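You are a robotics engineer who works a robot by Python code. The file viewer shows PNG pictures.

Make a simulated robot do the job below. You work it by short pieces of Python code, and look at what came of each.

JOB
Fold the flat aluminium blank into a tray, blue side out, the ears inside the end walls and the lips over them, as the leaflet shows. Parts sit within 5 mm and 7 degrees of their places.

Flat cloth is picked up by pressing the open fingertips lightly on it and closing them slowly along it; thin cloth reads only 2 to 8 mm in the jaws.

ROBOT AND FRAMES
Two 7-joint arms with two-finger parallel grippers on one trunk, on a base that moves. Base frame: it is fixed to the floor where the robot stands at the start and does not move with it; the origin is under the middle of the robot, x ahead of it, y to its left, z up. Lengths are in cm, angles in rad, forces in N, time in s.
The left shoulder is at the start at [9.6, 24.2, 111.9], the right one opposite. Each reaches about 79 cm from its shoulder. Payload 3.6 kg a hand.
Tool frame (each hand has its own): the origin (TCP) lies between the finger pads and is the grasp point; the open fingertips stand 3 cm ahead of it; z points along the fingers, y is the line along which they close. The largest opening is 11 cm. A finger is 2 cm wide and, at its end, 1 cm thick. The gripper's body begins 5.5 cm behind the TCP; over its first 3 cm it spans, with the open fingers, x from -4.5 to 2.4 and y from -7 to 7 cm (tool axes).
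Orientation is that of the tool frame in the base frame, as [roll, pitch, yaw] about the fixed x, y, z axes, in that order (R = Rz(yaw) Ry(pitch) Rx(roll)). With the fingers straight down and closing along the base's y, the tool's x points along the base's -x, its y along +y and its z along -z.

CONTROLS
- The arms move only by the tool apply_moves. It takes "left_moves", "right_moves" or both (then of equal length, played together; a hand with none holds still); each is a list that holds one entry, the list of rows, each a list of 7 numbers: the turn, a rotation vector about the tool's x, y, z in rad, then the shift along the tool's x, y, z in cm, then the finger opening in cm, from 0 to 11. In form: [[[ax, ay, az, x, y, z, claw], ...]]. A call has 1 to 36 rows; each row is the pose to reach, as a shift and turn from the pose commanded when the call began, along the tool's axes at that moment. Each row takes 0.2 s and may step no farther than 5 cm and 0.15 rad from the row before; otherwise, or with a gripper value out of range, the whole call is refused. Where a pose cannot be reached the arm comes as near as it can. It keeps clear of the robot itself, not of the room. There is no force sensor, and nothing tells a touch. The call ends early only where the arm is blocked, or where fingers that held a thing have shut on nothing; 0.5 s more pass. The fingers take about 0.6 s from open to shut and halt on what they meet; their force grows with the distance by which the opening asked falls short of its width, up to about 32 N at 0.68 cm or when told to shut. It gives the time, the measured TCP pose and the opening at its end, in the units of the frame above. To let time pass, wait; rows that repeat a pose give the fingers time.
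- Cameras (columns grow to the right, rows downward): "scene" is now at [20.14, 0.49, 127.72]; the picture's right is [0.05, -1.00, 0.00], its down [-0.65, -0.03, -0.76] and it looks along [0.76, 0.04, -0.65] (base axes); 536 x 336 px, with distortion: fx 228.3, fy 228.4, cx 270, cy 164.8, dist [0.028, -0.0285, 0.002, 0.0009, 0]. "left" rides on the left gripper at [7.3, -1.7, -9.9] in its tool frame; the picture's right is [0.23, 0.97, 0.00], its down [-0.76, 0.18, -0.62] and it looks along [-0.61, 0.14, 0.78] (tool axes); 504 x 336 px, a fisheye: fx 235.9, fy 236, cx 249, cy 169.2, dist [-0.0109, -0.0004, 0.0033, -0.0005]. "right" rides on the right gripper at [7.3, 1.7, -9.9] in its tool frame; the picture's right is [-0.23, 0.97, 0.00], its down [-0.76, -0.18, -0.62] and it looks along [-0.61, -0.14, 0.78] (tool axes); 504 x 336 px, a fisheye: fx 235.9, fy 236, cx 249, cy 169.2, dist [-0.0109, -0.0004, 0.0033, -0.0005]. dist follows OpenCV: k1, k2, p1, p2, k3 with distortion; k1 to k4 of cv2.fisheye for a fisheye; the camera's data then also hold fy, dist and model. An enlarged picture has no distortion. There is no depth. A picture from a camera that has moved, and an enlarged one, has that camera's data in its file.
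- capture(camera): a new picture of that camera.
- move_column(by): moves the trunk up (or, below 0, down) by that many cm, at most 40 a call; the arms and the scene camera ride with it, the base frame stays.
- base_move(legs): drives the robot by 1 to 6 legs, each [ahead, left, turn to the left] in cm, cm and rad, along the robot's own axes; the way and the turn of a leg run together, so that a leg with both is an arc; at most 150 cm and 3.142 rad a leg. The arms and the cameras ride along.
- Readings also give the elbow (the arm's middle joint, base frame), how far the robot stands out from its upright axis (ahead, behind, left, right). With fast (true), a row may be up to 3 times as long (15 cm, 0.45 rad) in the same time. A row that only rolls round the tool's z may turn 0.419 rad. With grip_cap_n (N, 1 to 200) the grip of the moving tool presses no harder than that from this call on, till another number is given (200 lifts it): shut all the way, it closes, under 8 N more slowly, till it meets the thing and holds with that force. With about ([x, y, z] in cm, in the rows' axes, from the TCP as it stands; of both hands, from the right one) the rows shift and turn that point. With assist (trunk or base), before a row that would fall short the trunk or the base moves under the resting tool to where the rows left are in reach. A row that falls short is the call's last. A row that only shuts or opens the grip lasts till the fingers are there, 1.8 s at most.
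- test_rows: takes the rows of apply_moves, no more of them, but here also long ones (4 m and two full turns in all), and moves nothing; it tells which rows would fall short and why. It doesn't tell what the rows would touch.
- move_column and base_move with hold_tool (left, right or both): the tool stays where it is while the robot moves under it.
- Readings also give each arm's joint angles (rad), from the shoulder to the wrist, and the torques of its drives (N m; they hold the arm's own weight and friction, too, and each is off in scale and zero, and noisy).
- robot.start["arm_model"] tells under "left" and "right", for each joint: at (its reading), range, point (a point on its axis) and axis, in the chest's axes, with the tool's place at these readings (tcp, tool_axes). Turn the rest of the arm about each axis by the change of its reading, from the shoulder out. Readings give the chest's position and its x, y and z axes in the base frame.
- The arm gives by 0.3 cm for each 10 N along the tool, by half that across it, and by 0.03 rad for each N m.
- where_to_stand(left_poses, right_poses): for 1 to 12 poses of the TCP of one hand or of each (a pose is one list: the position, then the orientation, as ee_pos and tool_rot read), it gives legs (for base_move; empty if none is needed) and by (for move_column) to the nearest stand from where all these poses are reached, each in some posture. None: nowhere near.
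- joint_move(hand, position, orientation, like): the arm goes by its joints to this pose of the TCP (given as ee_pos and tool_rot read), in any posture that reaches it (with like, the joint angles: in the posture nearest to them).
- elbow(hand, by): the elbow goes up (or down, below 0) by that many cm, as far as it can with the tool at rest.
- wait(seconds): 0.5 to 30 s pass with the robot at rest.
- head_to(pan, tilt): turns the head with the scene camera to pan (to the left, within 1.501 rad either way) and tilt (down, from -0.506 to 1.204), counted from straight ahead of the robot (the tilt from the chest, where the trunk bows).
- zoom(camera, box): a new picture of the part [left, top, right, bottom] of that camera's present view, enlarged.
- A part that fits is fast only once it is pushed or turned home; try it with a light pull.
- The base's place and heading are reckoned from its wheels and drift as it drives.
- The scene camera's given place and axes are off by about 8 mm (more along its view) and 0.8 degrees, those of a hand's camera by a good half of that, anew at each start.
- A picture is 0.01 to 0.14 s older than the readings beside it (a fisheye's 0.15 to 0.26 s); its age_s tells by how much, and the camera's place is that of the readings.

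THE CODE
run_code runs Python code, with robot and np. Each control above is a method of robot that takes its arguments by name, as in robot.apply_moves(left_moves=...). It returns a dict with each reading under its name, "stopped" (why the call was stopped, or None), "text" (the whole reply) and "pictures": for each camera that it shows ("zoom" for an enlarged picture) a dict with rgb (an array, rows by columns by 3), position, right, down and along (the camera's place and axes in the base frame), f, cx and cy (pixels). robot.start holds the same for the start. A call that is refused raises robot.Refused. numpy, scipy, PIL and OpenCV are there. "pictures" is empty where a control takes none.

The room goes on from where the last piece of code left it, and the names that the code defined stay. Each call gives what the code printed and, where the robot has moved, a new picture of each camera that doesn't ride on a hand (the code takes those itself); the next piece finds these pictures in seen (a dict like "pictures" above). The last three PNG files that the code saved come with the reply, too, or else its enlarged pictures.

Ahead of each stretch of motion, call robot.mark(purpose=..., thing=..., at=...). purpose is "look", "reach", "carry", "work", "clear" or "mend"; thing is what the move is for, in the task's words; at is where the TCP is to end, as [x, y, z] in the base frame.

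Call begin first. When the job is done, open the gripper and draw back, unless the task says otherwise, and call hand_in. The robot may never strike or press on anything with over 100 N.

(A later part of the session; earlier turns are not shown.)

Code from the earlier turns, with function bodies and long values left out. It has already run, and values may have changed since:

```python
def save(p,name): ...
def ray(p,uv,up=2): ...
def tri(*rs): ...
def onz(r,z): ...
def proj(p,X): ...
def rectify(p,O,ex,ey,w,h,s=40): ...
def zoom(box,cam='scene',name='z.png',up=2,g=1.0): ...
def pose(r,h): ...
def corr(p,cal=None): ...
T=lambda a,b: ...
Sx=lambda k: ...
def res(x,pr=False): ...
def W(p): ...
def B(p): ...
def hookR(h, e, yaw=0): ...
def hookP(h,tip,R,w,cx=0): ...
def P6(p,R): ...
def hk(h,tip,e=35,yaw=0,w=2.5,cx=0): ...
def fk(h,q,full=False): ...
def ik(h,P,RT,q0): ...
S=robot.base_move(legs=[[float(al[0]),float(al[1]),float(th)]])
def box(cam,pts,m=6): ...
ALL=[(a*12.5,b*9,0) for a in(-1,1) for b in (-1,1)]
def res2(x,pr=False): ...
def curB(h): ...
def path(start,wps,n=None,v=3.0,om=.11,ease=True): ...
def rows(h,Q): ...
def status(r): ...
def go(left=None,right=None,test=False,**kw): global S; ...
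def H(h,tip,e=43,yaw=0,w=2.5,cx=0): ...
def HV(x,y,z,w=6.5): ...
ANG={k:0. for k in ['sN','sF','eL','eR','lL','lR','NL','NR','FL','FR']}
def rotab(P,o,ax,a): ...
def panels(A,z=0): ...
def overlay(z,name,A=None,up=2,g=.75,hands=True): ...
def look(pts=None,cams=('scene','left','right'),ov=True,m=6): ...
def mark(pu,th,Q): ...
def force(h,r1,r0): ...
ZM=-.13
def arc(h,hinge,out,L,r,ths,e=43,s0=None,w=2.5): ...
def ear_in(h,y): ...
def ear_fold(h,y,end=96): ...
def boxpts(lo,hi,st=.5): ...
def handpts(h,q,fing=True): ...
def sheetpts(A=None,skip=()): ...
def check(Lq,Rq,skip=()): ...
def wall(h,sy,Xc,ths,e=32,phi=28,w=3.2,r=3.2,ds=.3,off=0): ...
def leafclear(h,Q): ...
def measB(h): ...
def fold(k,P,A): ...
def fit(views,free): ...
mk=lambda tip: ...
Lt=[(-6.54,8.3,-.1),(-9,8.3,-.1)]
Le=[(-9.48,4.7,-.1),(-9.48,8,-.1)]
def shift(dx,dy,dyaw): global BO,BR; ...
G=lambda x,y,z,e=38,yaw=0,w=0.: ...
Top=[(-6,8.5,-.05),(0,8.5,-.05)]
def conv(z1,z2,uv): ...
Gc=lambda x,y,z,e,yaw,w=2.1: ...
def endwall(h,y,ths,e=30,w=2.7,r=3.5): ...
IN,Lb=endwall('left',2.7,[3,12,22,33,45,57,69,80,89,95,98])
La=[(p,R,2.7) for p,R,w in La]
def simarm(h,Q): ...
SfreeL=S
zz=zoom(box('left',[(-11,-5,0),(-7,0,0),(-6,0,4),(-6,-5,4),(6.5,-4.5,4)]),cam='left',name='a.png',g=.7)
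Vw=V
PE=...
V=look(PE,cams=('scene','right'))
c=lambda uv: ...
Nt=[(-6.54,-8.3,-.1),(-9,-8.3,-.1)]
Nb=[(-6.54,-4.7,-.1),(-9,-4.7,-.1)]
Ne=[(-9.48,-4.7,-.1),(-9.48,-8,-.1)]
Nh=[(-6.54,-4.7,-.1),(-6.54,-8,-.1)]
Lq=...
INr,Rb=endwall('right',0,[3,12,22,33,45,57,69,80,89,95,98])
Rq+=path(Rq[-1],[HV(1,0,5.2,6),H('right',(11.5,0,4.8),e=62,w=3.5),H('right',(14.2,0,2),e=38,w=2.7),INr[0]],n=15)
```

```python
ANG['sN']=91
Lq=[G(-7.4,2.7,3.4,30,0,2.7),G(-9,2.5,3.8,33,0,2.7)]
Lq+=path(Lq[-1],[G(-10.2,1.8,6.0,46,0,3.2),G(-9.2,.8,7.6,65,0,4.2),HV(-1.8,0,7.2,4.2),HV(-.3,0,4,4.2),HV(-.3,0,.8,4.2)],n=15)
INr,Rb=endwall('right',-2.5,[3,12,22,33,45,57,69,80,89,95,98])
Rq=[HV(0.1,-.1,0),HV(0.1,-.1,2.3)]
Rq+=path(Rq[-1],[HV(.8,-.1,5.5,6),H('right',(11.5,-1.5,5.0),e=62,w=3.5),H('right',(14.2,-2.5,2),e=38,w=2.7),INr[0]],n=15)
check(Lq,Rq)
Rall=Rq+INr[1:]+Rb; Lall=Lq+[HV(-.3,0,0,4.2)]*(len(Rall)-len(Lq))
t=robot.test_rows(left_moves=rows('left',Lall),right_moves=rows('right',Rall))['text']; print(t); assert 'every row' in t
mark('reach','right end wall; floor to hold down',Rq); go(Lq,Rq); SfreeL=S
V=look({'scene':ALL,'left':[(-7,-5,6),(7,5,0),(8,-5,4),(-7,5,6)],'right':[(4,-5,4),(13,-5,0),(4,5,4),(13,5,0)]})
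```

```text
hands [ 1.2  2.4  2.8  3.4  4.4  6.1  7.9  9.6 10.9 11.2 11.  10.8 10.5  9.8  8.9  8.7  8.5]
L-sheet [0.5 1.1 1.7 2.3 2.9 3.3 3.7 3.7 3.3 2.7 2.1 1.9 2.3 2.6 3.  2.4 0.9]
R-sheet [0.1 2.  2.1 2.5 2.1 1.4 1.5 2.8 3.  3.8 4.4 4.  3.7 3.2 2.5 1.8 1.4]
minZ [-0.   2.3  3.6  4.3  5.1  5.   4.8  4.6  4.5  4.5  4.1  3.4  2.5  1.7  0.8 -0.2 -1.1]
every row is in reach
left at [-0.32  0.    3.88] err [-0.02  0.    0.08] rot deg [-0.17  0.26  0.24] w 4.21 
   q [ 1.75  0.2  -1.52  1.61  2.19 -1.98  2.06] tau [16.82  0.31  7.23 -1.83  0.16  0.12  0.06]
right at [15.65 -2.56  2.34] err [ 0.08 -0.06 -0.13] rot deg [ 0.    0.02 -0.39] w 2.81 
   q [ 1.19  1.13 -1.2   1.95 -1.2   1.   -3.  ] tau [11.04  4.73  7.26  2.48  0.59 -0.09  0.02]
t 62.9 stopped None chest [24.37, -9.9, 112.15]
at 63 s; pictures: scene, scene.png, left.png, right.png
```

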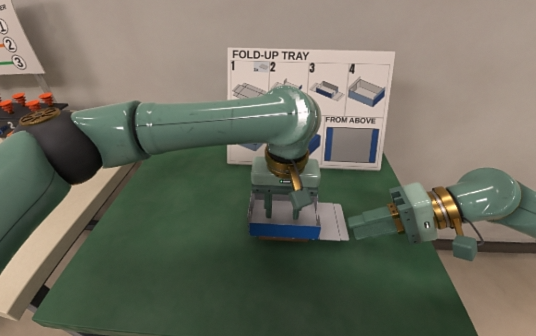

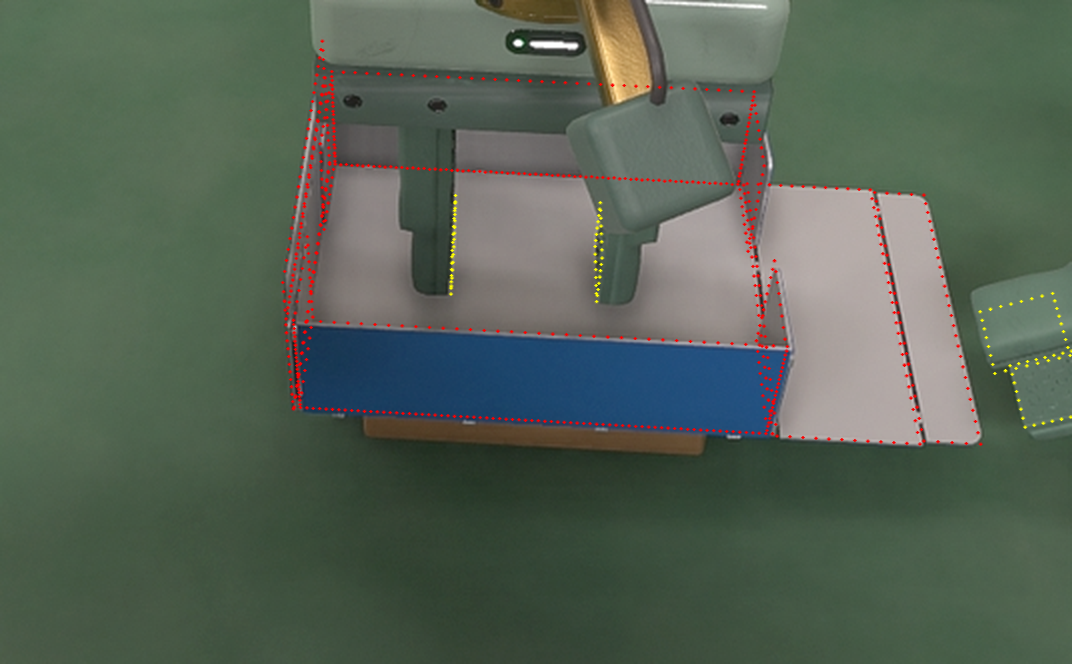

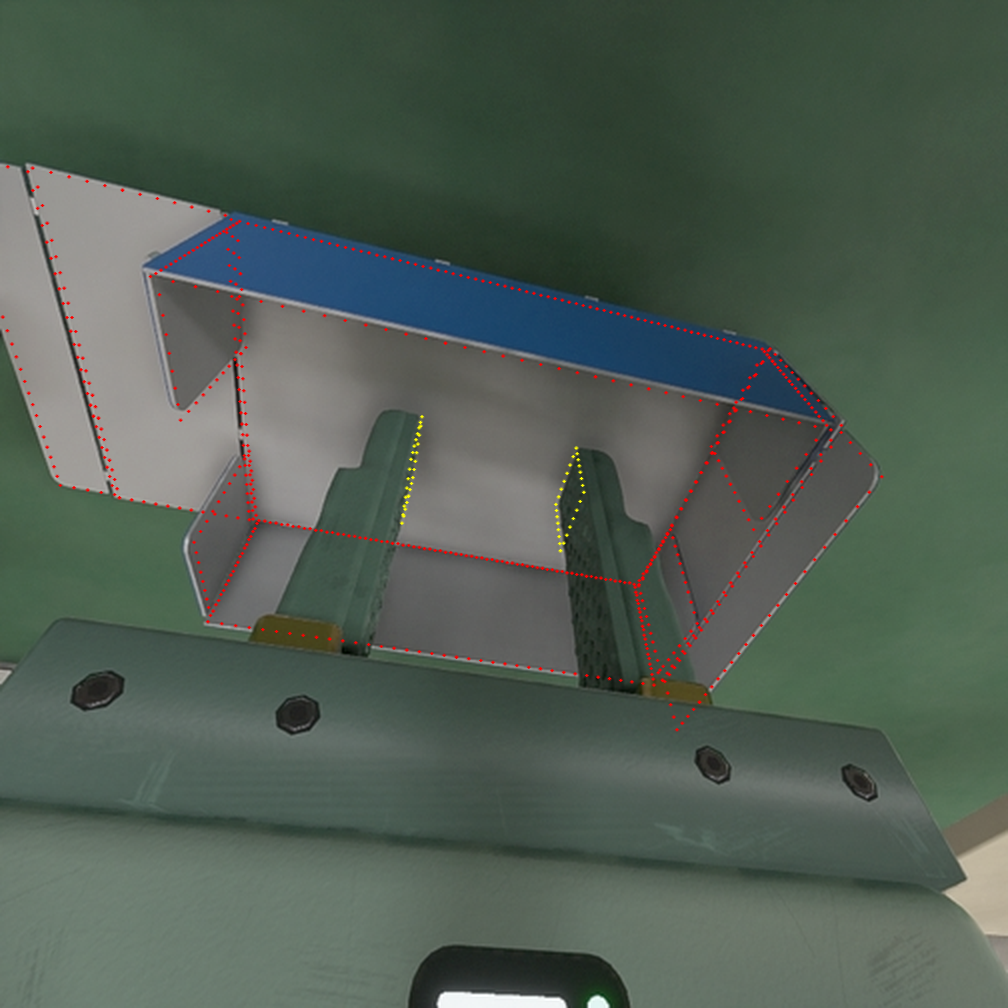

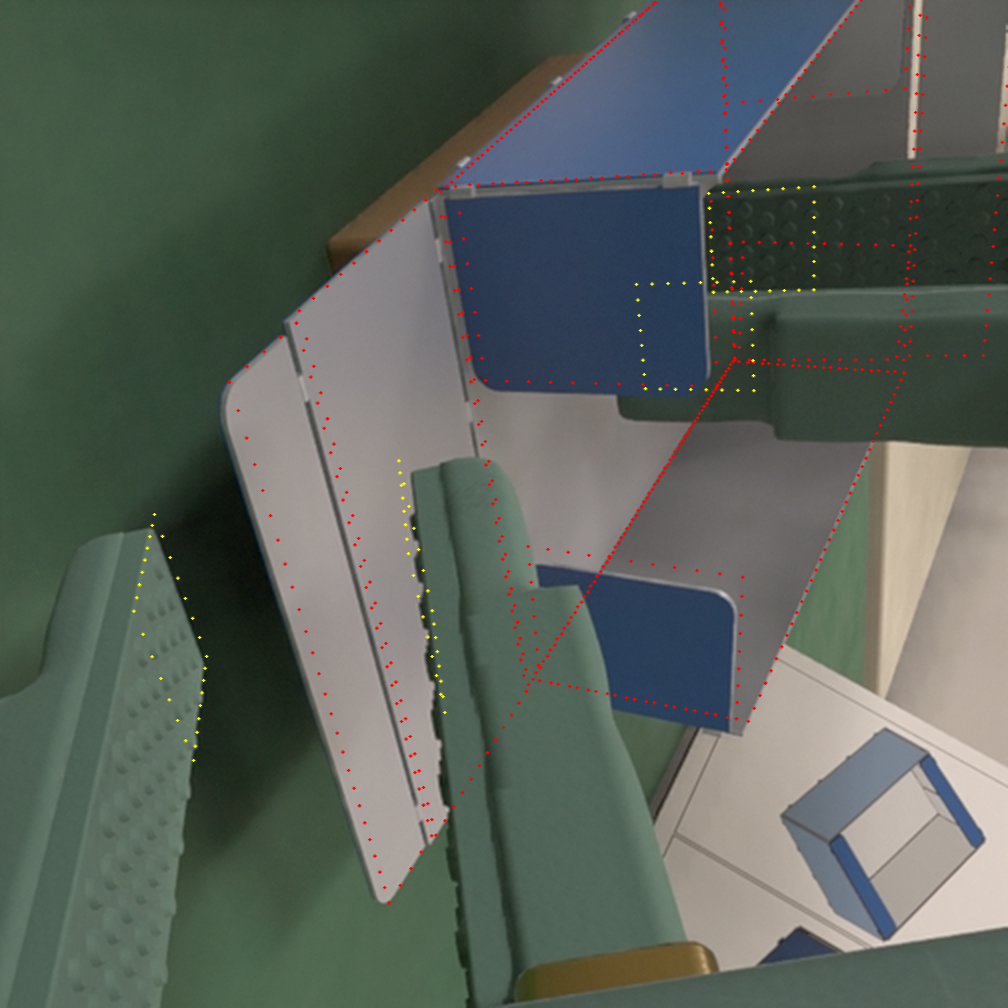

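```python
Lq=[HV(-.3,0,z,4.2) for z in (.2,-.35,-.85,-1.2)]
Rq=INr[1:]; mark('reach','right end wall; hold down the floor',Rq); go(Lq,Rq); SfreeR=S
F=force('left',S,SfreeL)[0]; print(F); assert F[2]<-20
mark('work','fold right end wall',Rb); go(None,Rb); print(force('right',S,SfreeR)); ANG['eR']=90
PE={'scene':[(10,-5,0),(10,5,6),(3,5,6),(3,-5,0)],'left':[(8,-5,0),(8,5,0),(6,5,6),(7,-5,6),(3,-5,0)],'right':[(8,-5,0),(8,5,0),(6,5,6),(6,-5,7),(0,-5,4)]}
V=look(PE,cams=('scene','left'))
```

```text
left at [-0.2   0.09  2.85] err [0.1  0.09 1.05] rot deg [0.17 0.03 0.3 ] w 4.17 
   q [ 1.73  0.2  -1.52  1.61  2.15 -1.96  2.05] tau [ 7.27 -1.3  -0.48 -1.45  0.5   0.73  0.03]
right at [12.49 -2.41  0.96] err [ 0.14  0.09 -0.11] rot deg [ 0.    0.02 -0.39] w 2.81 
   q [ 1.19  1.04 -1.23  1.95 -1.27  0.93 -2.91] tau [11.78  3.31  7.54  2.44  0.6  -0.11 -0.04]
t 64.5 stopped None chest [24.19, -9.96, 112.25]
[  3.06  -1.11 -25.41]
left at [-0.19  0.08  2.86] err [0.11 0.08 1.06] rot deg [0.17 0.15 0.13] w 4.17 
   q [ 1.73  0.2  -1.52  1.61  2.15 -1.96  2.05] tau [ 7.56 -3.08  0.61 -2.    0.35  1.18  0.05]
right at [ 8.64 -2.51  6.12] err [ 0.48 -0.01  0.11] rot deg [ 0.11 -0.66 -0.05] w 2.77 
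   q [ 1.32  0.97 -1.23  2.02 -1.38  0.95 -2.66] tau [13.87 -3.75  8.64  5.13  1.5  -1.08  0.04]
t 67.0 stopped None chest [24.26, -10.04, 112.23]
(array([-15.55,   1.25,   2.11]), array([ 1.09, -0.79,  0.04, -0.02, -0.12,  0.11,  0.08]))
at 67 s; pictures: scene, scene.png, left.png
```

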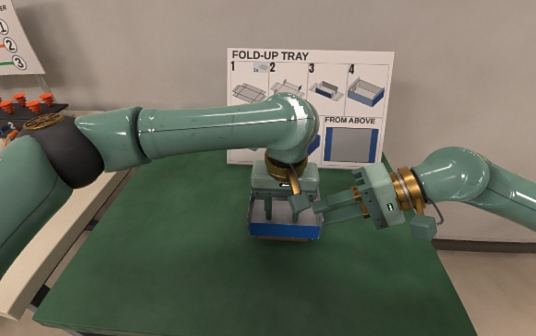

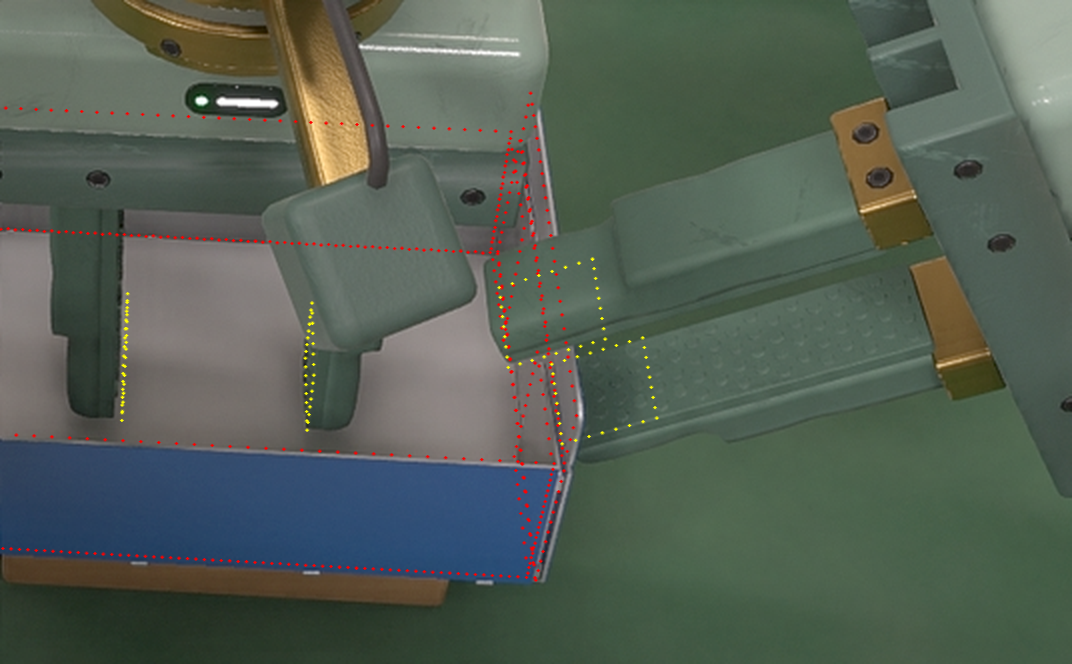

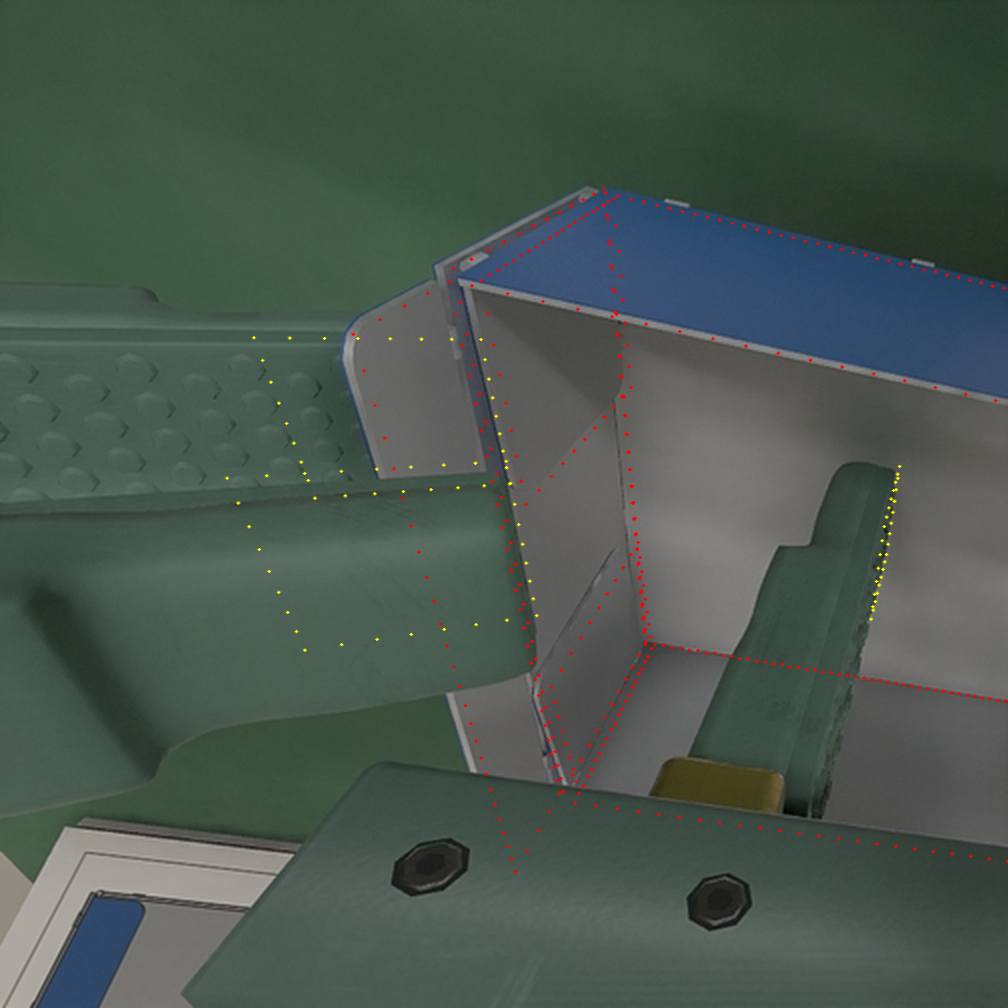

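```python
go(None,endwall('right',-2.5,[101.5])[1])
def lip(h,y,ths,e=40,pre=.3):
    s=1 if h=='right' else -1; hg=np.array([s*6.66,y,4+ZM]); n=np.array([-s*np.sin(np.radians(e)),0,np.cos(np.radians(e))]); Q=[]
    for t in ths:
        a=np.radians(t); u=np.array([-s*np.sin(a),0,np.cos(a)]); o=np.array([s*np.cos(a),0,np.sin(a)])
        tip=hg+(.06-pre)*o+(1.6*u+.4*n if t<e else 1.25*u+.75*n); Q.append(H(h,tip,e,w=0.))
    return Q
Rq=[H('right',(7.5,-2.5,3.5),30,w=2.7),H('right',(8.9,-2.2,4.1),32,w=2.7)]
st=lip('right',0,[0],pre=-.6)[0]
Rq+=[(p,R,w) for (p,R,_),w in zip(path(Rq[-1],[H('right',(8.7,-.6,5.7),38,w=0),st],n=5),[1.5,0,0,0,0])]
Rb=lip('right',0,[0,12,25,38,50,62,72])
check([measB('left')],Rq+Rb); t=robot.test_rows(right_moves=rows('right',Rq+Rb))['text']; print(t); assert 'every row' in t
mark('reach','right lip',Rq); go(None,Rq); SfreeR=S
V=look(PE)
```

```text
left at [-0.21  0.08  2.86] err [0.09 0.08 1.06] rot deg [ 0.29  0.09 -0.04] w 4.17 
   q [ 1.73  0.2  -1.52  1.61  2.15 -1.96  2.04] tau [ 6.63 -2.76  0.78 -2.04  0.38  1.48  0.12]
right at [ 8.49 -2.36  6.08] err [0.54 0.14 0.1 ] rot deg [ 0.11 -0.78 -0.1 ] w 2.74 
   q [ 1.32  0.96 -1.23  2.02 -1.39  0.94 -2.65] tau [13.5  -3.73  9.28  4.21  1.59 -1.85 -0.06]
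t 67.6 stopped None chest [24.25, -10.06, 112.23]
hands [1.4 1.7 2.4 3.1 3.1 2.5 1.9 1.3 1.2 0.9 0.7 0.7 0.8 0.9]
L-sheet [0. 0. 0. 0. 0. 0. 0. 0. 0. 0. 0. 0. 0. 0.]
R-sheet [0.6 1.3 1.5 1.7 1.8 1.3 0.6 0.1 0.1 0.1 0.1 0.1 0.  0. ]
minZ [-0.2 -0.2 -0.2 -0.2 -0.2 -0.2 -0.2 -0.2 -0.2 -0.2 -0.2 -0.2 -0.2 -0.2]
every row is in reach
left at [-0.2   0.08  2.86] err [0.1  0.08 1.06] rot deg [ 0.23 -0.03  0.13] w 4.17 
   q [ 1.71  0.2  -1.5   1.61  2.15 -1.99  2.06] tau [ 7.31 -1.34  0.35 -1.66  0.19  0.64  0.17]
right at [9.35 0.03 7.69] err [-0.01  0.03 -0.02] rot deg [-0.    0.05  0.07] w 0.0 
   q [ 1.5   0.91 -1.3   1.94 -1.49  1.12 -2.6 ] tau [13.05  1.64  8.06  1.98  0.37 -0.23  0.03]
t 69.4 stopped None chest [24.13, -9.9, 112.32]
at 69 s; pictures: scene, scene.png, left.png, right.png
```

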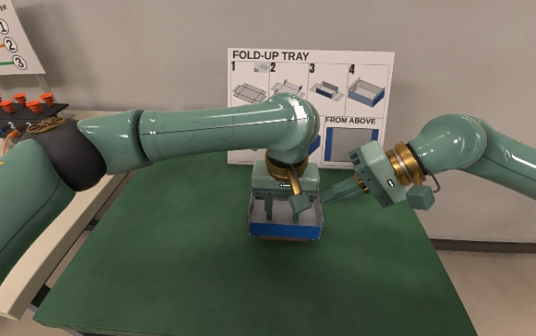

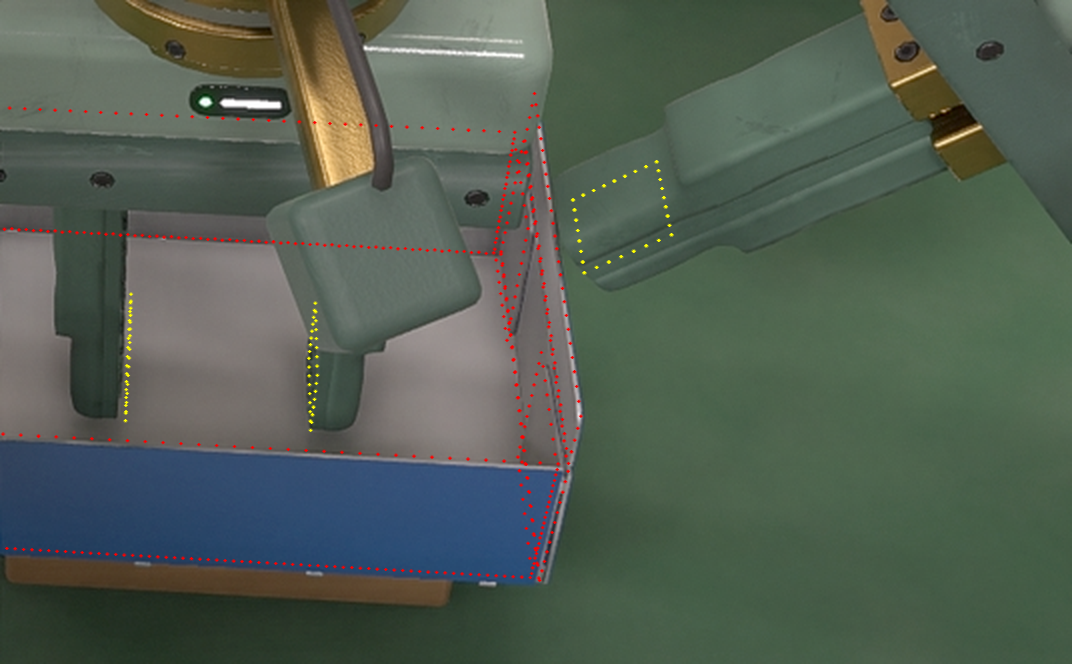

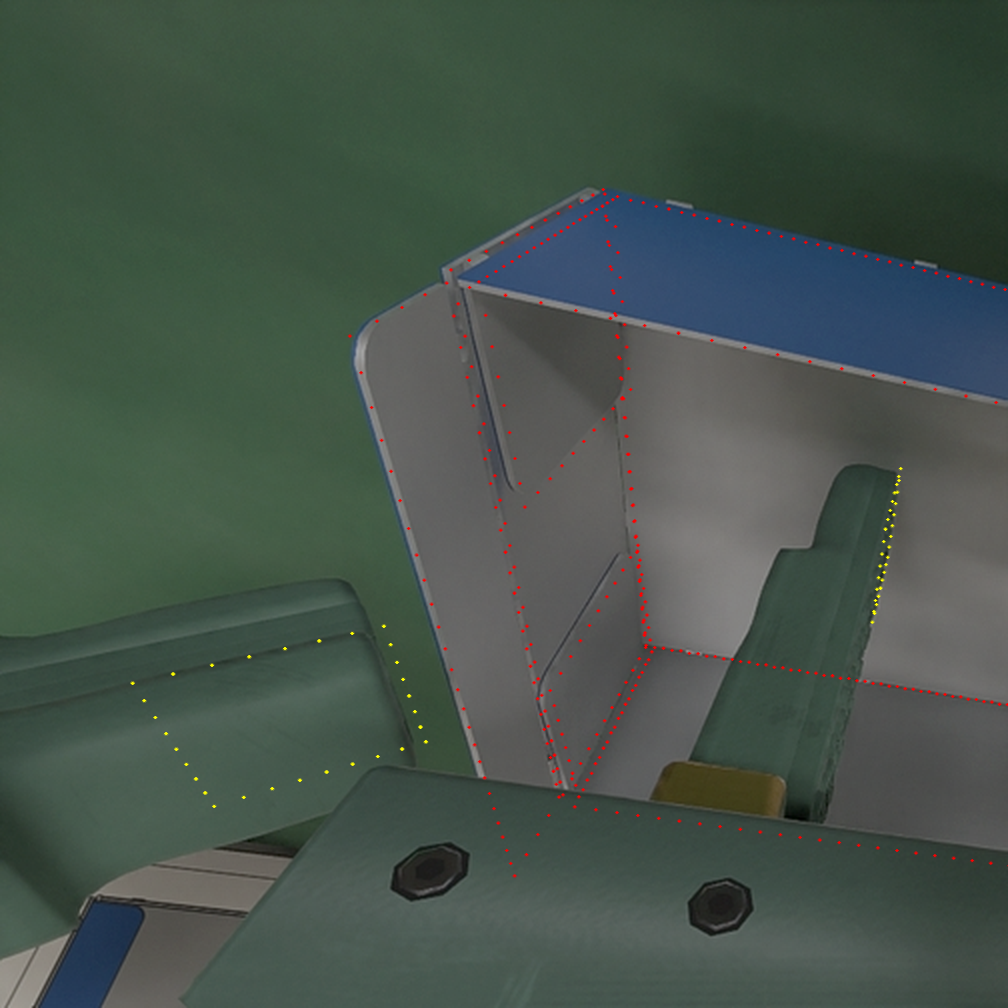

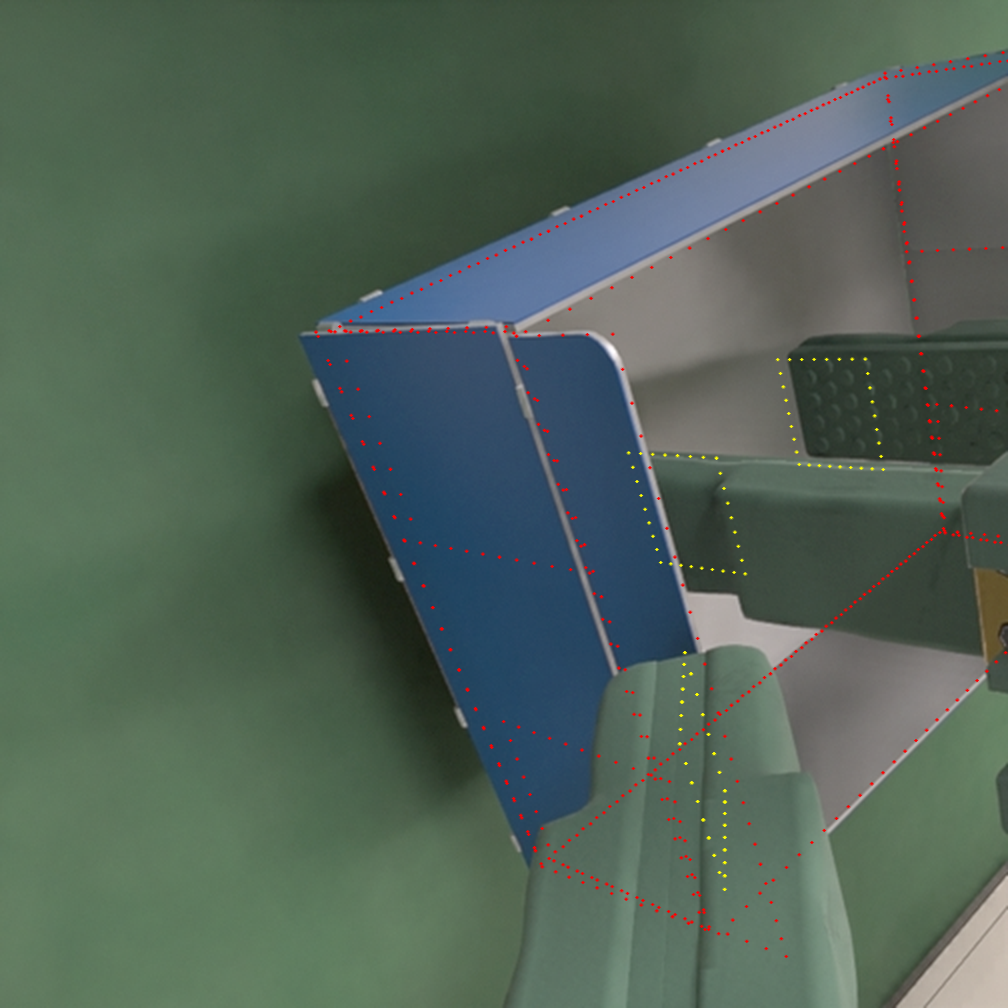

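```python
mark('work','fold right lip',Rb); go(None,Rb); print(force('right',S,SfreeR)); ANG['lR']=70
V=look(PE)
```

```text
left at [-0.21  0.07  2.85] err [0.09 0.07 1.05] rot deg [0.34 0.09 0.18] w 4.17 
   q [ 1.71  0.2  -1.5   1.61  2.15 -1.99  2.06] tau [ 7.83 -2.47  0.2  -1.52  0.58  0.95  0.09]
right at [7.55 0.08 6.98] err [0.33 0.08 0.45] rot deg [0.23 0.17 0.13] w 0.0 
   q [ 1.49  0.86 -1.31  1.93 -1.52  1.09 -2.54] tau [ 8.79 -0.82  3.91  1.41 -0.19 -0.26 -0.08]
t 71.1 stopped None chest [24.13, -10.1, 112.26]
(array([ -8.46,   2.47, -11.59]), array([-0.19,  0.06, -0.13, -0.39,  0.16, -0.02, -0.11]))
at 71 s; pictures: scene, scene.png, left.png, right.png
```

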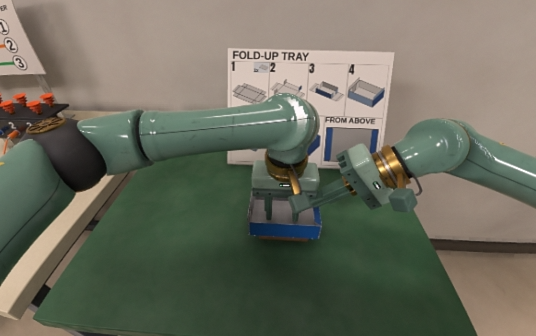

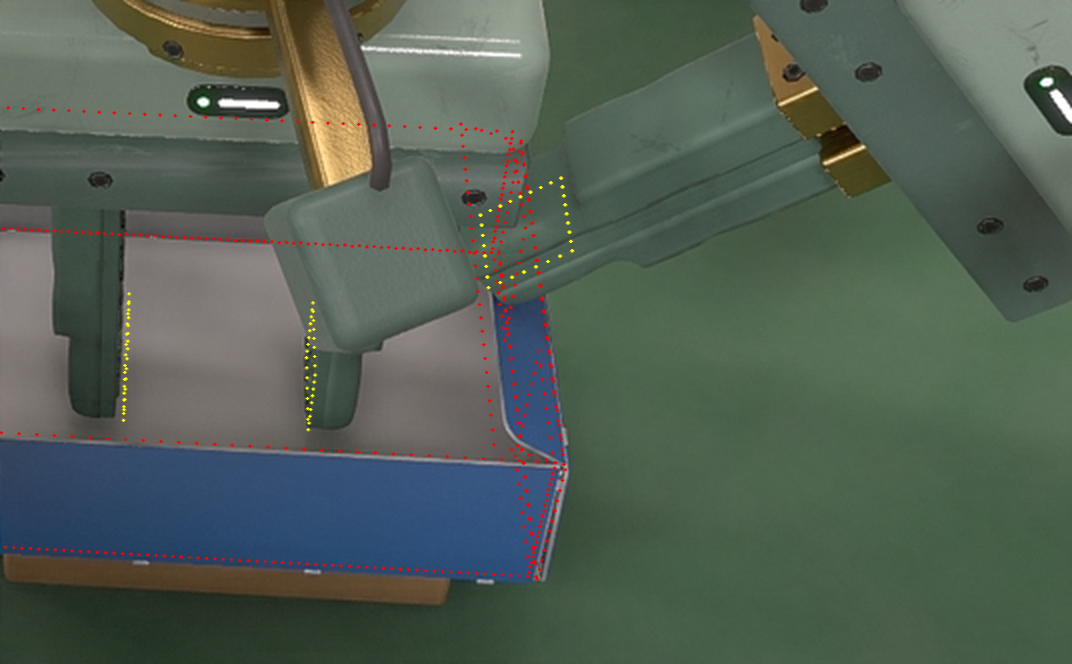

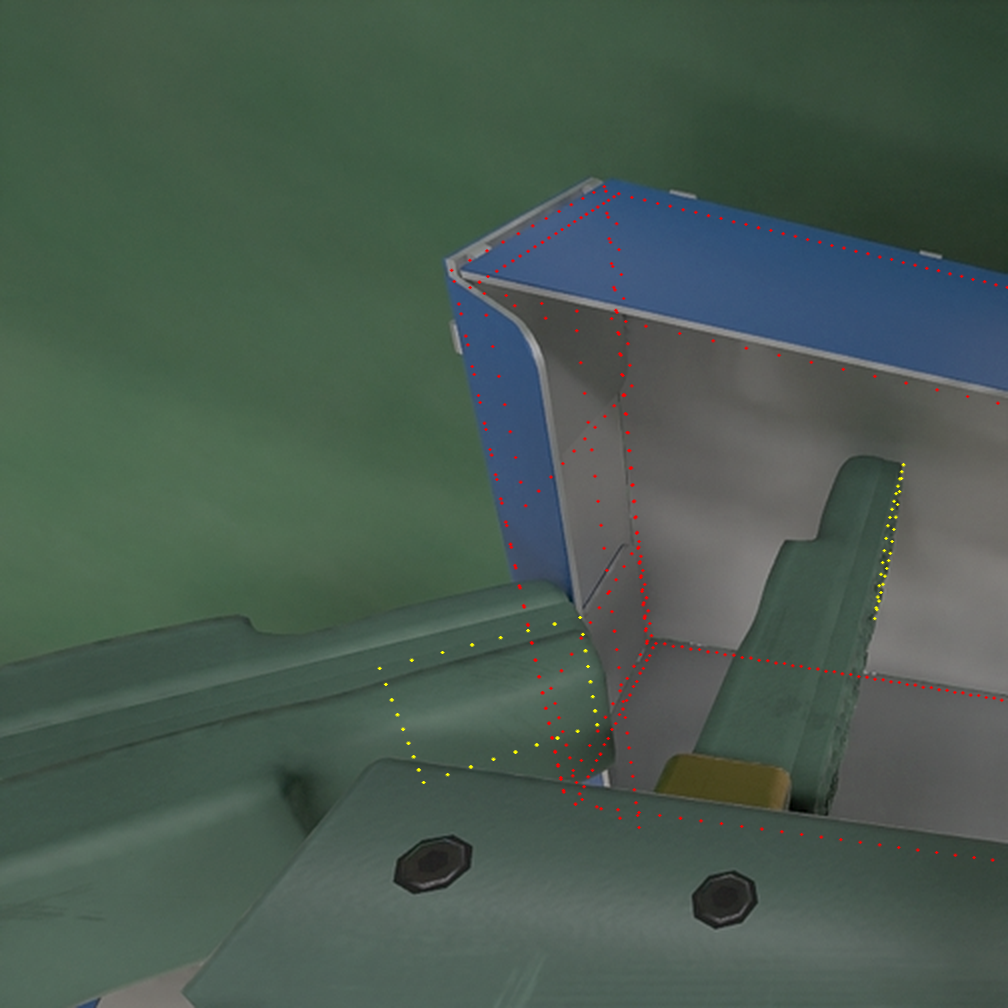

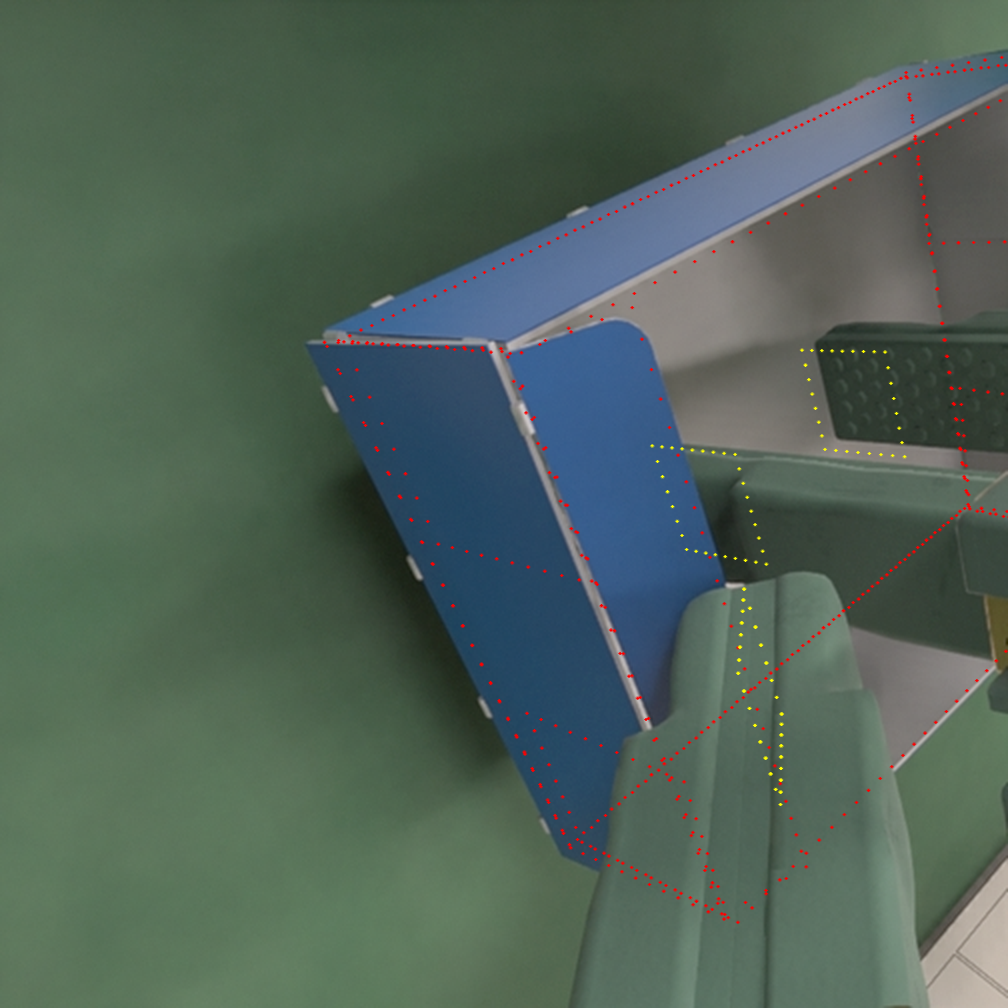

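```python
p,R,w=curB('right'); go(None,[(p+[-.12,0,-.2],R,w),(p+[-.2,0,-.42],R,w)]); print(force('right',S,SfreeR))
V=look(PE,cams=('scene','left'))
```

```text
left at [-0.22  0.07  2.85] err [0.08 0.07 1.05] rot deg [0.29 0.15 0.24] w 4.17 
   q [ 1.71  0.2  -1.5   1.6   2.15 -1.99  2.06] tau [ 7.74 -2.9   0.85 -1.41  0.71  0.96  0.07]
right at [7.37 0.08 6.6 ] err [0.35 0.08 0.49] rot deg [0.23 0.23 0.13] w 0.0 
   q [ 1.48  0.86 -1.32  1.93 -1.53  1.08 -2.55] tau [ 8.5  -1.12  3.51  1.39 -0.35 -0.28 -0.04]
t 72.0 stopped None chest [24.12, -10.09, 112.26]
(array([ -9.46,   2.96, -12.95]), array([-0.04,  0.02, -0.1 , -0.27,  0.11, -0.01, -0.07]))
at 72 s; pictures: scene, scene.png, left.png
```

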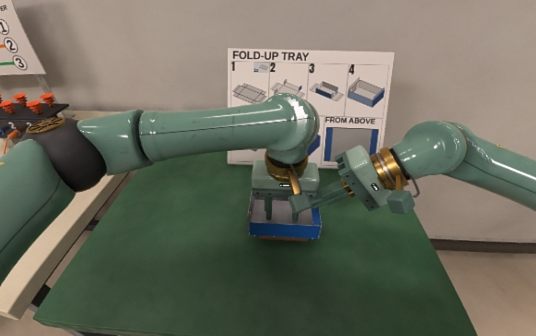

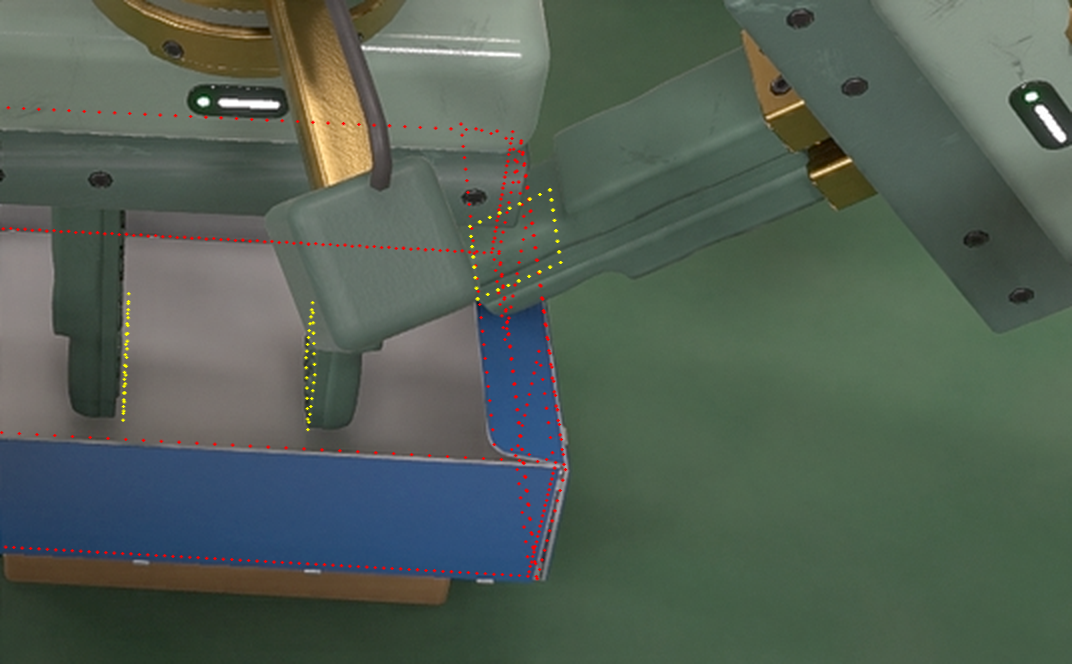

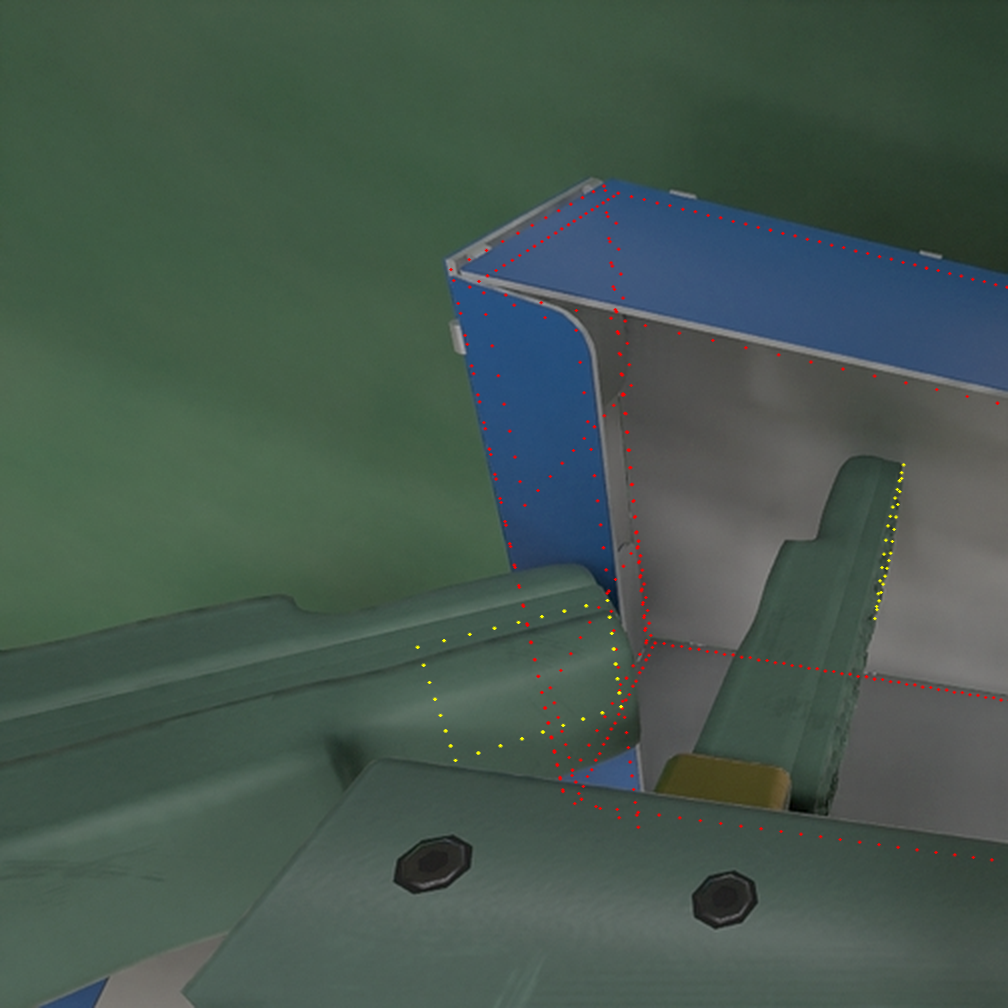

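```python
ANG['lR']=75; shift(.05,-.05,0)
p,R,w=curB('right')
Rq=[(p+[.7,0,1.0],R,0.),(p+[2.0,0,2.0],R,1.0)]
Rq+=path(Rq[-1],[H('right',(10,0,6.8),48,w=3),H('right',(8.5,0,6.6),66,w=4.2),HV(1.5,0,6,4.2),HV(.3,0,3.5,4.2),HV(.3,0,.8,4.2)],n=14)
Lq=[HV(-.35,.05,-1.0,4.2),HV(-.35,.05,.6,4.2)]
Lq+=path(Lq[-1],[HV(-.5,0,5,4.2),HV(-2.5,0,7.2,3.5),G(-8.5,0,7.6,60,0,0.),lip('left',0,[0],pre=-.7)[0]],n=14)
Lq=[(p,R,w if w>1.2 else 0.) for p,R,w in Lq]
check(Lq,Rq); go(Lq,Rq,test=True)
```

```text
hands [0.7 1.5 2.4 3.2 4.2 5.5 6.1 6.7 7.1 7.1 6.5 5.4 4.4 3.8 3.3 2.8]
L-sheet [0.1 0.7 2.  2.4 2.8 2.1 1.5 1.6 2.  2.4 2.8 2.7 2.3 1.7 1.1 0.6]
R-sheet [0.4 1.6 3.  4.3 4.6 4.4 3.9 3.4 3.  2.7 2.2 2.  1.8 1.7 1.3 0.9]
minZ [-1.   0.6  2.2  4.   5.9  6.1  6.1  6.2  6.3  6.3  6.3  6.2  5.8  3.8  2.2  0.8]
16 every row is in reach
at 72 s; pictures: scene
```

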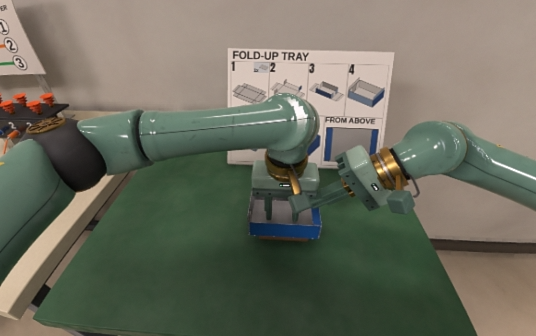

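```python
mark('reach','left lip; floor to hold down',Lq); go(Lq,Rq); SfreeR=S
PL={'scene':[(-9,-5,0),(-9,5,6),(9,5,6),(9,-5,-2)],'right':[(-8,-5,0),(-7,5,6),(8,-5,4),(-7,-5,6),(7,5,4)],'left':[(-8,-5,0),(-8,5,0),(-6,5,6),(-6,-5,7),(0,-5,4)]}
V=look(PL)
```

```text
left at [-9.55  0.02  7.82] err [-0.09  0.02  0.11] rot deg [-0.    0.29  0.07] w 0.0 
   q [ 1.21  0.78 -0.91  1.94  2.15 -1.41  1.36] tau [14.26  1.93  6.96 -0.44  0.56  0.72  0.1 ]
right at [0.36 0.02 3.77] err [ 0.06  0.02 -0.03] rot deg [ 0.17 -0.03 -0.33] w 4.2 
   q [ 1.93  0.24 -1.74  1.65 -1.97  1.71 -2.26] tau [16.17  0.65  7.6  -0.47  0.04 -0.01 -0.02]
t 76.5 stopped None chest [24.36, -9.91, 112.18]
at 77 s; pictures: scene, scene.png, left.png, right.png
```

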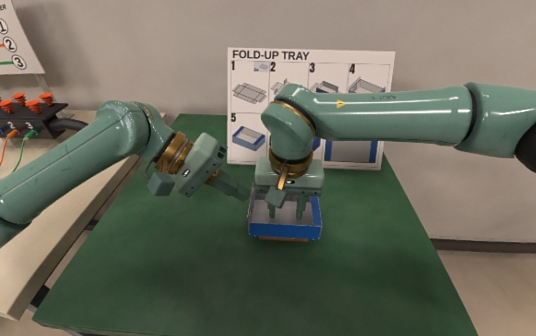

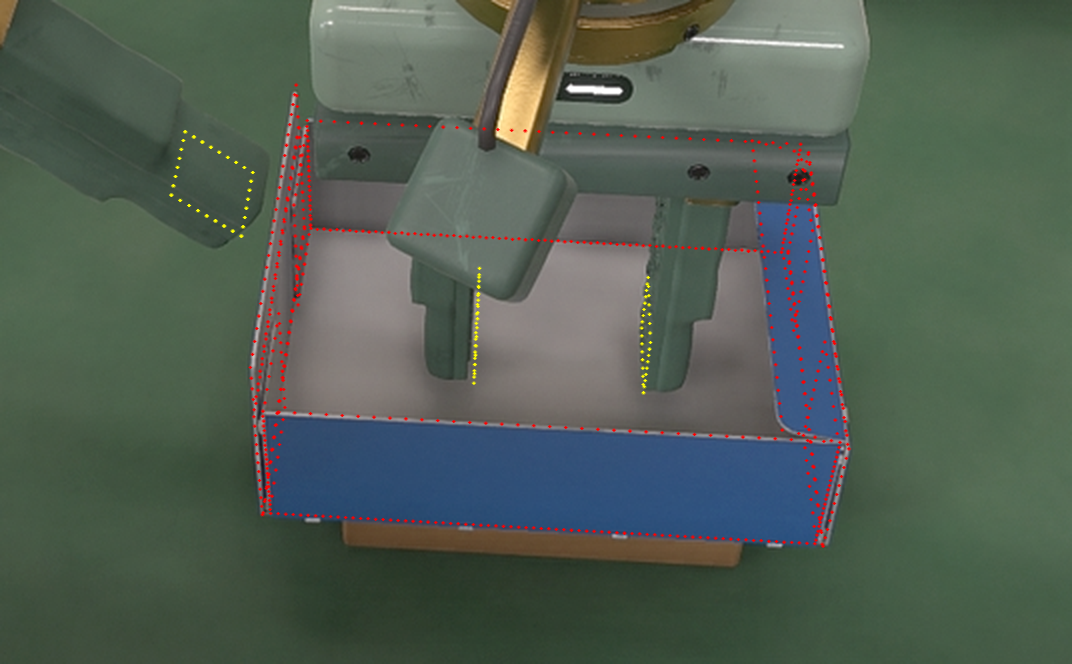

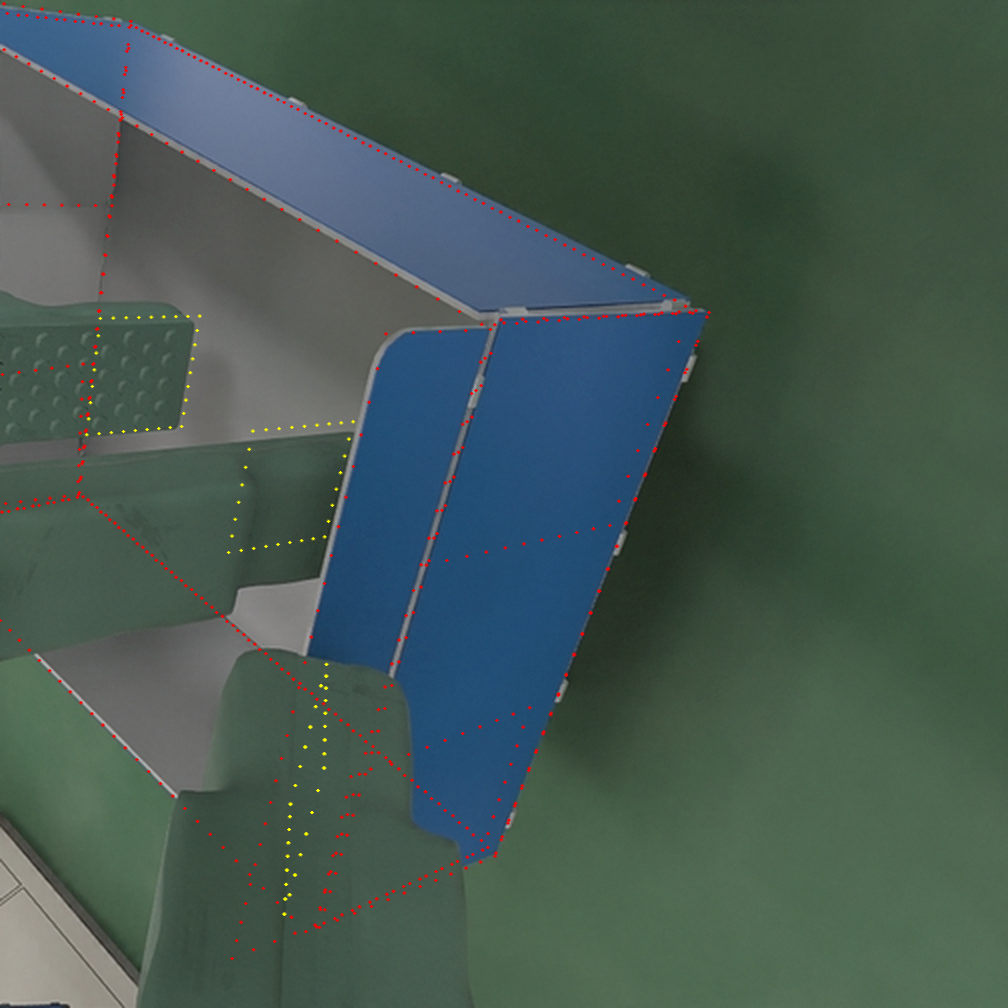

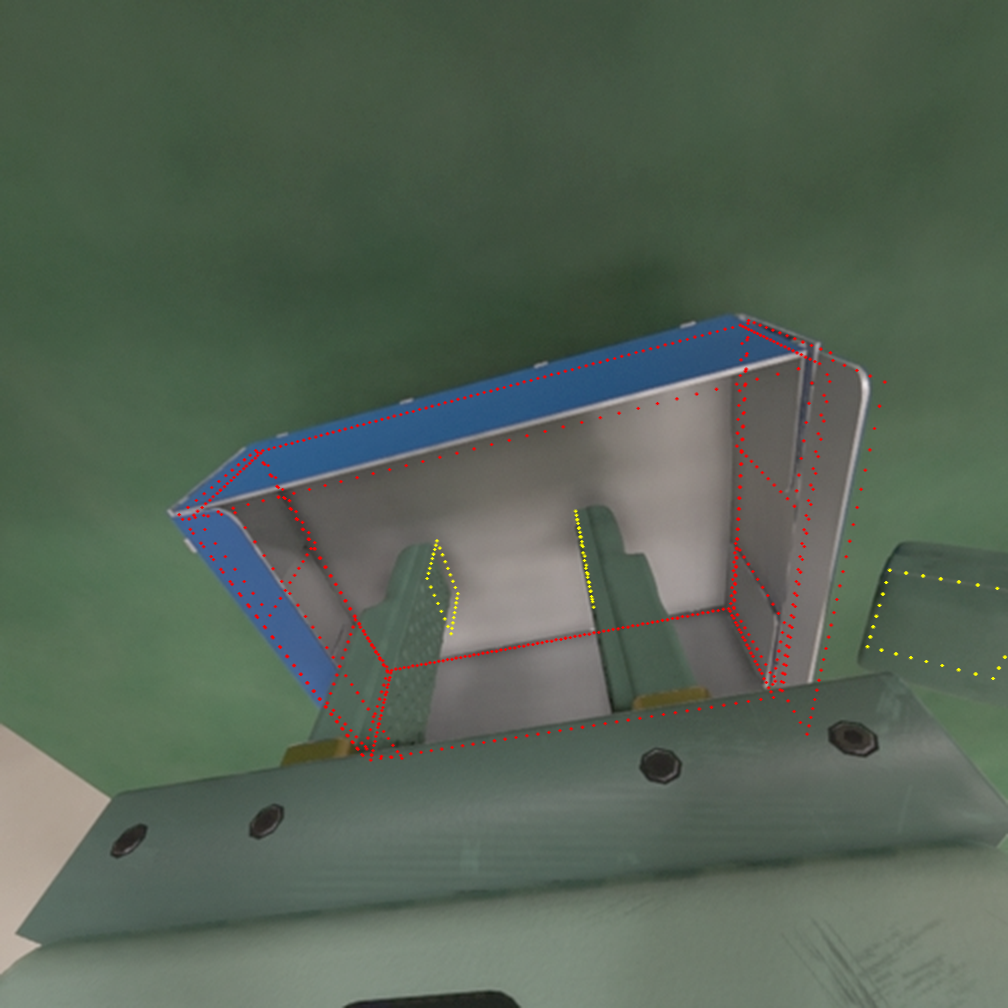

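```python
Rq=[HV(.3,0,z,4.2) for z in (.2,-.35,-.8,-1.15)]
mark('work','hold down the floor of the tray',Rq); go(None,Rq); SfreeL=S
F=force('right',S,SfreeR)[0]; print(F); assert F[2]<-20
Lb=lip('left',0,[0,12,25,38,50,62,72]); p,R,w=Lb[-1]; Lb+=[(p+[.1,0,-.2],R,w),(p+[.15,0,-.38],R,w)]
mark('work','fold left lip',Lb); go(Lb); print(force('left',S,SfreeL)); ANG['lL']=75
V=look(PL,cams=('scene','right'))
```

```text
left at [-9.39 -0.12  7.92] err [ 0.07 -0.12  0.21] rot deg [0.11 0.29 0.07] w 0.0 
   q [ 1.21  0.78 -0.91  1.94  2.15 -1.41  1.36] tau [13.58  1.85  6.67 -0.27  0.51  0.74  0.07]
right at [ 0.33 -0.02  2.9 ] err [ 0.03 -0.02  1.05] rot deg [ 0.52 -0.04 -0.33] w 4.2 
   q [ 1.91  0.23 -1.75  1.65 -1.98  1.69 -2.25] tau [ 4.76 -2.38 -0.33  0.93  0.3  -0.49  0.05]
t 77.6 stopped None chest [24.26, -10.14, 112.24]
[ -4.15  -0.45 -28.96]
left at [-7.04 -0.1   6.78] err [ 0.03 -0.1   0.63] rot deg [ 0.34 -0.63  0.07] w 0.0 
   q [ 1.17  0.7  -0.91  1.93  2.06 -1.39  1.38] tau [ 9.96  2.94  2.33 -1.52 -0.54 -0.62  0.05]
right at [ 0.32 -0.03  2.9 ] err [ 0.02 -0.03  1.05] rot deg [ 0.52 -0.04 -0.45] w 4.2 
   q [ 1.91  0.23 -1.75  1.64 -1.98  1.69 -2.25] tau [ 5.27 -1.78  0.39  1.69  0.5  -0.29 -0.02]
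t 79.7 stopped None chest [24.14, -10.0, 112.32]
(array([  1.79,   0.94, -11.27]), array([ 0.59,  0.38, -0.18,  0.23, -0.06,  0.03, -0.02]))
at 80 s; pictures: scene, scene.png, right.png
```

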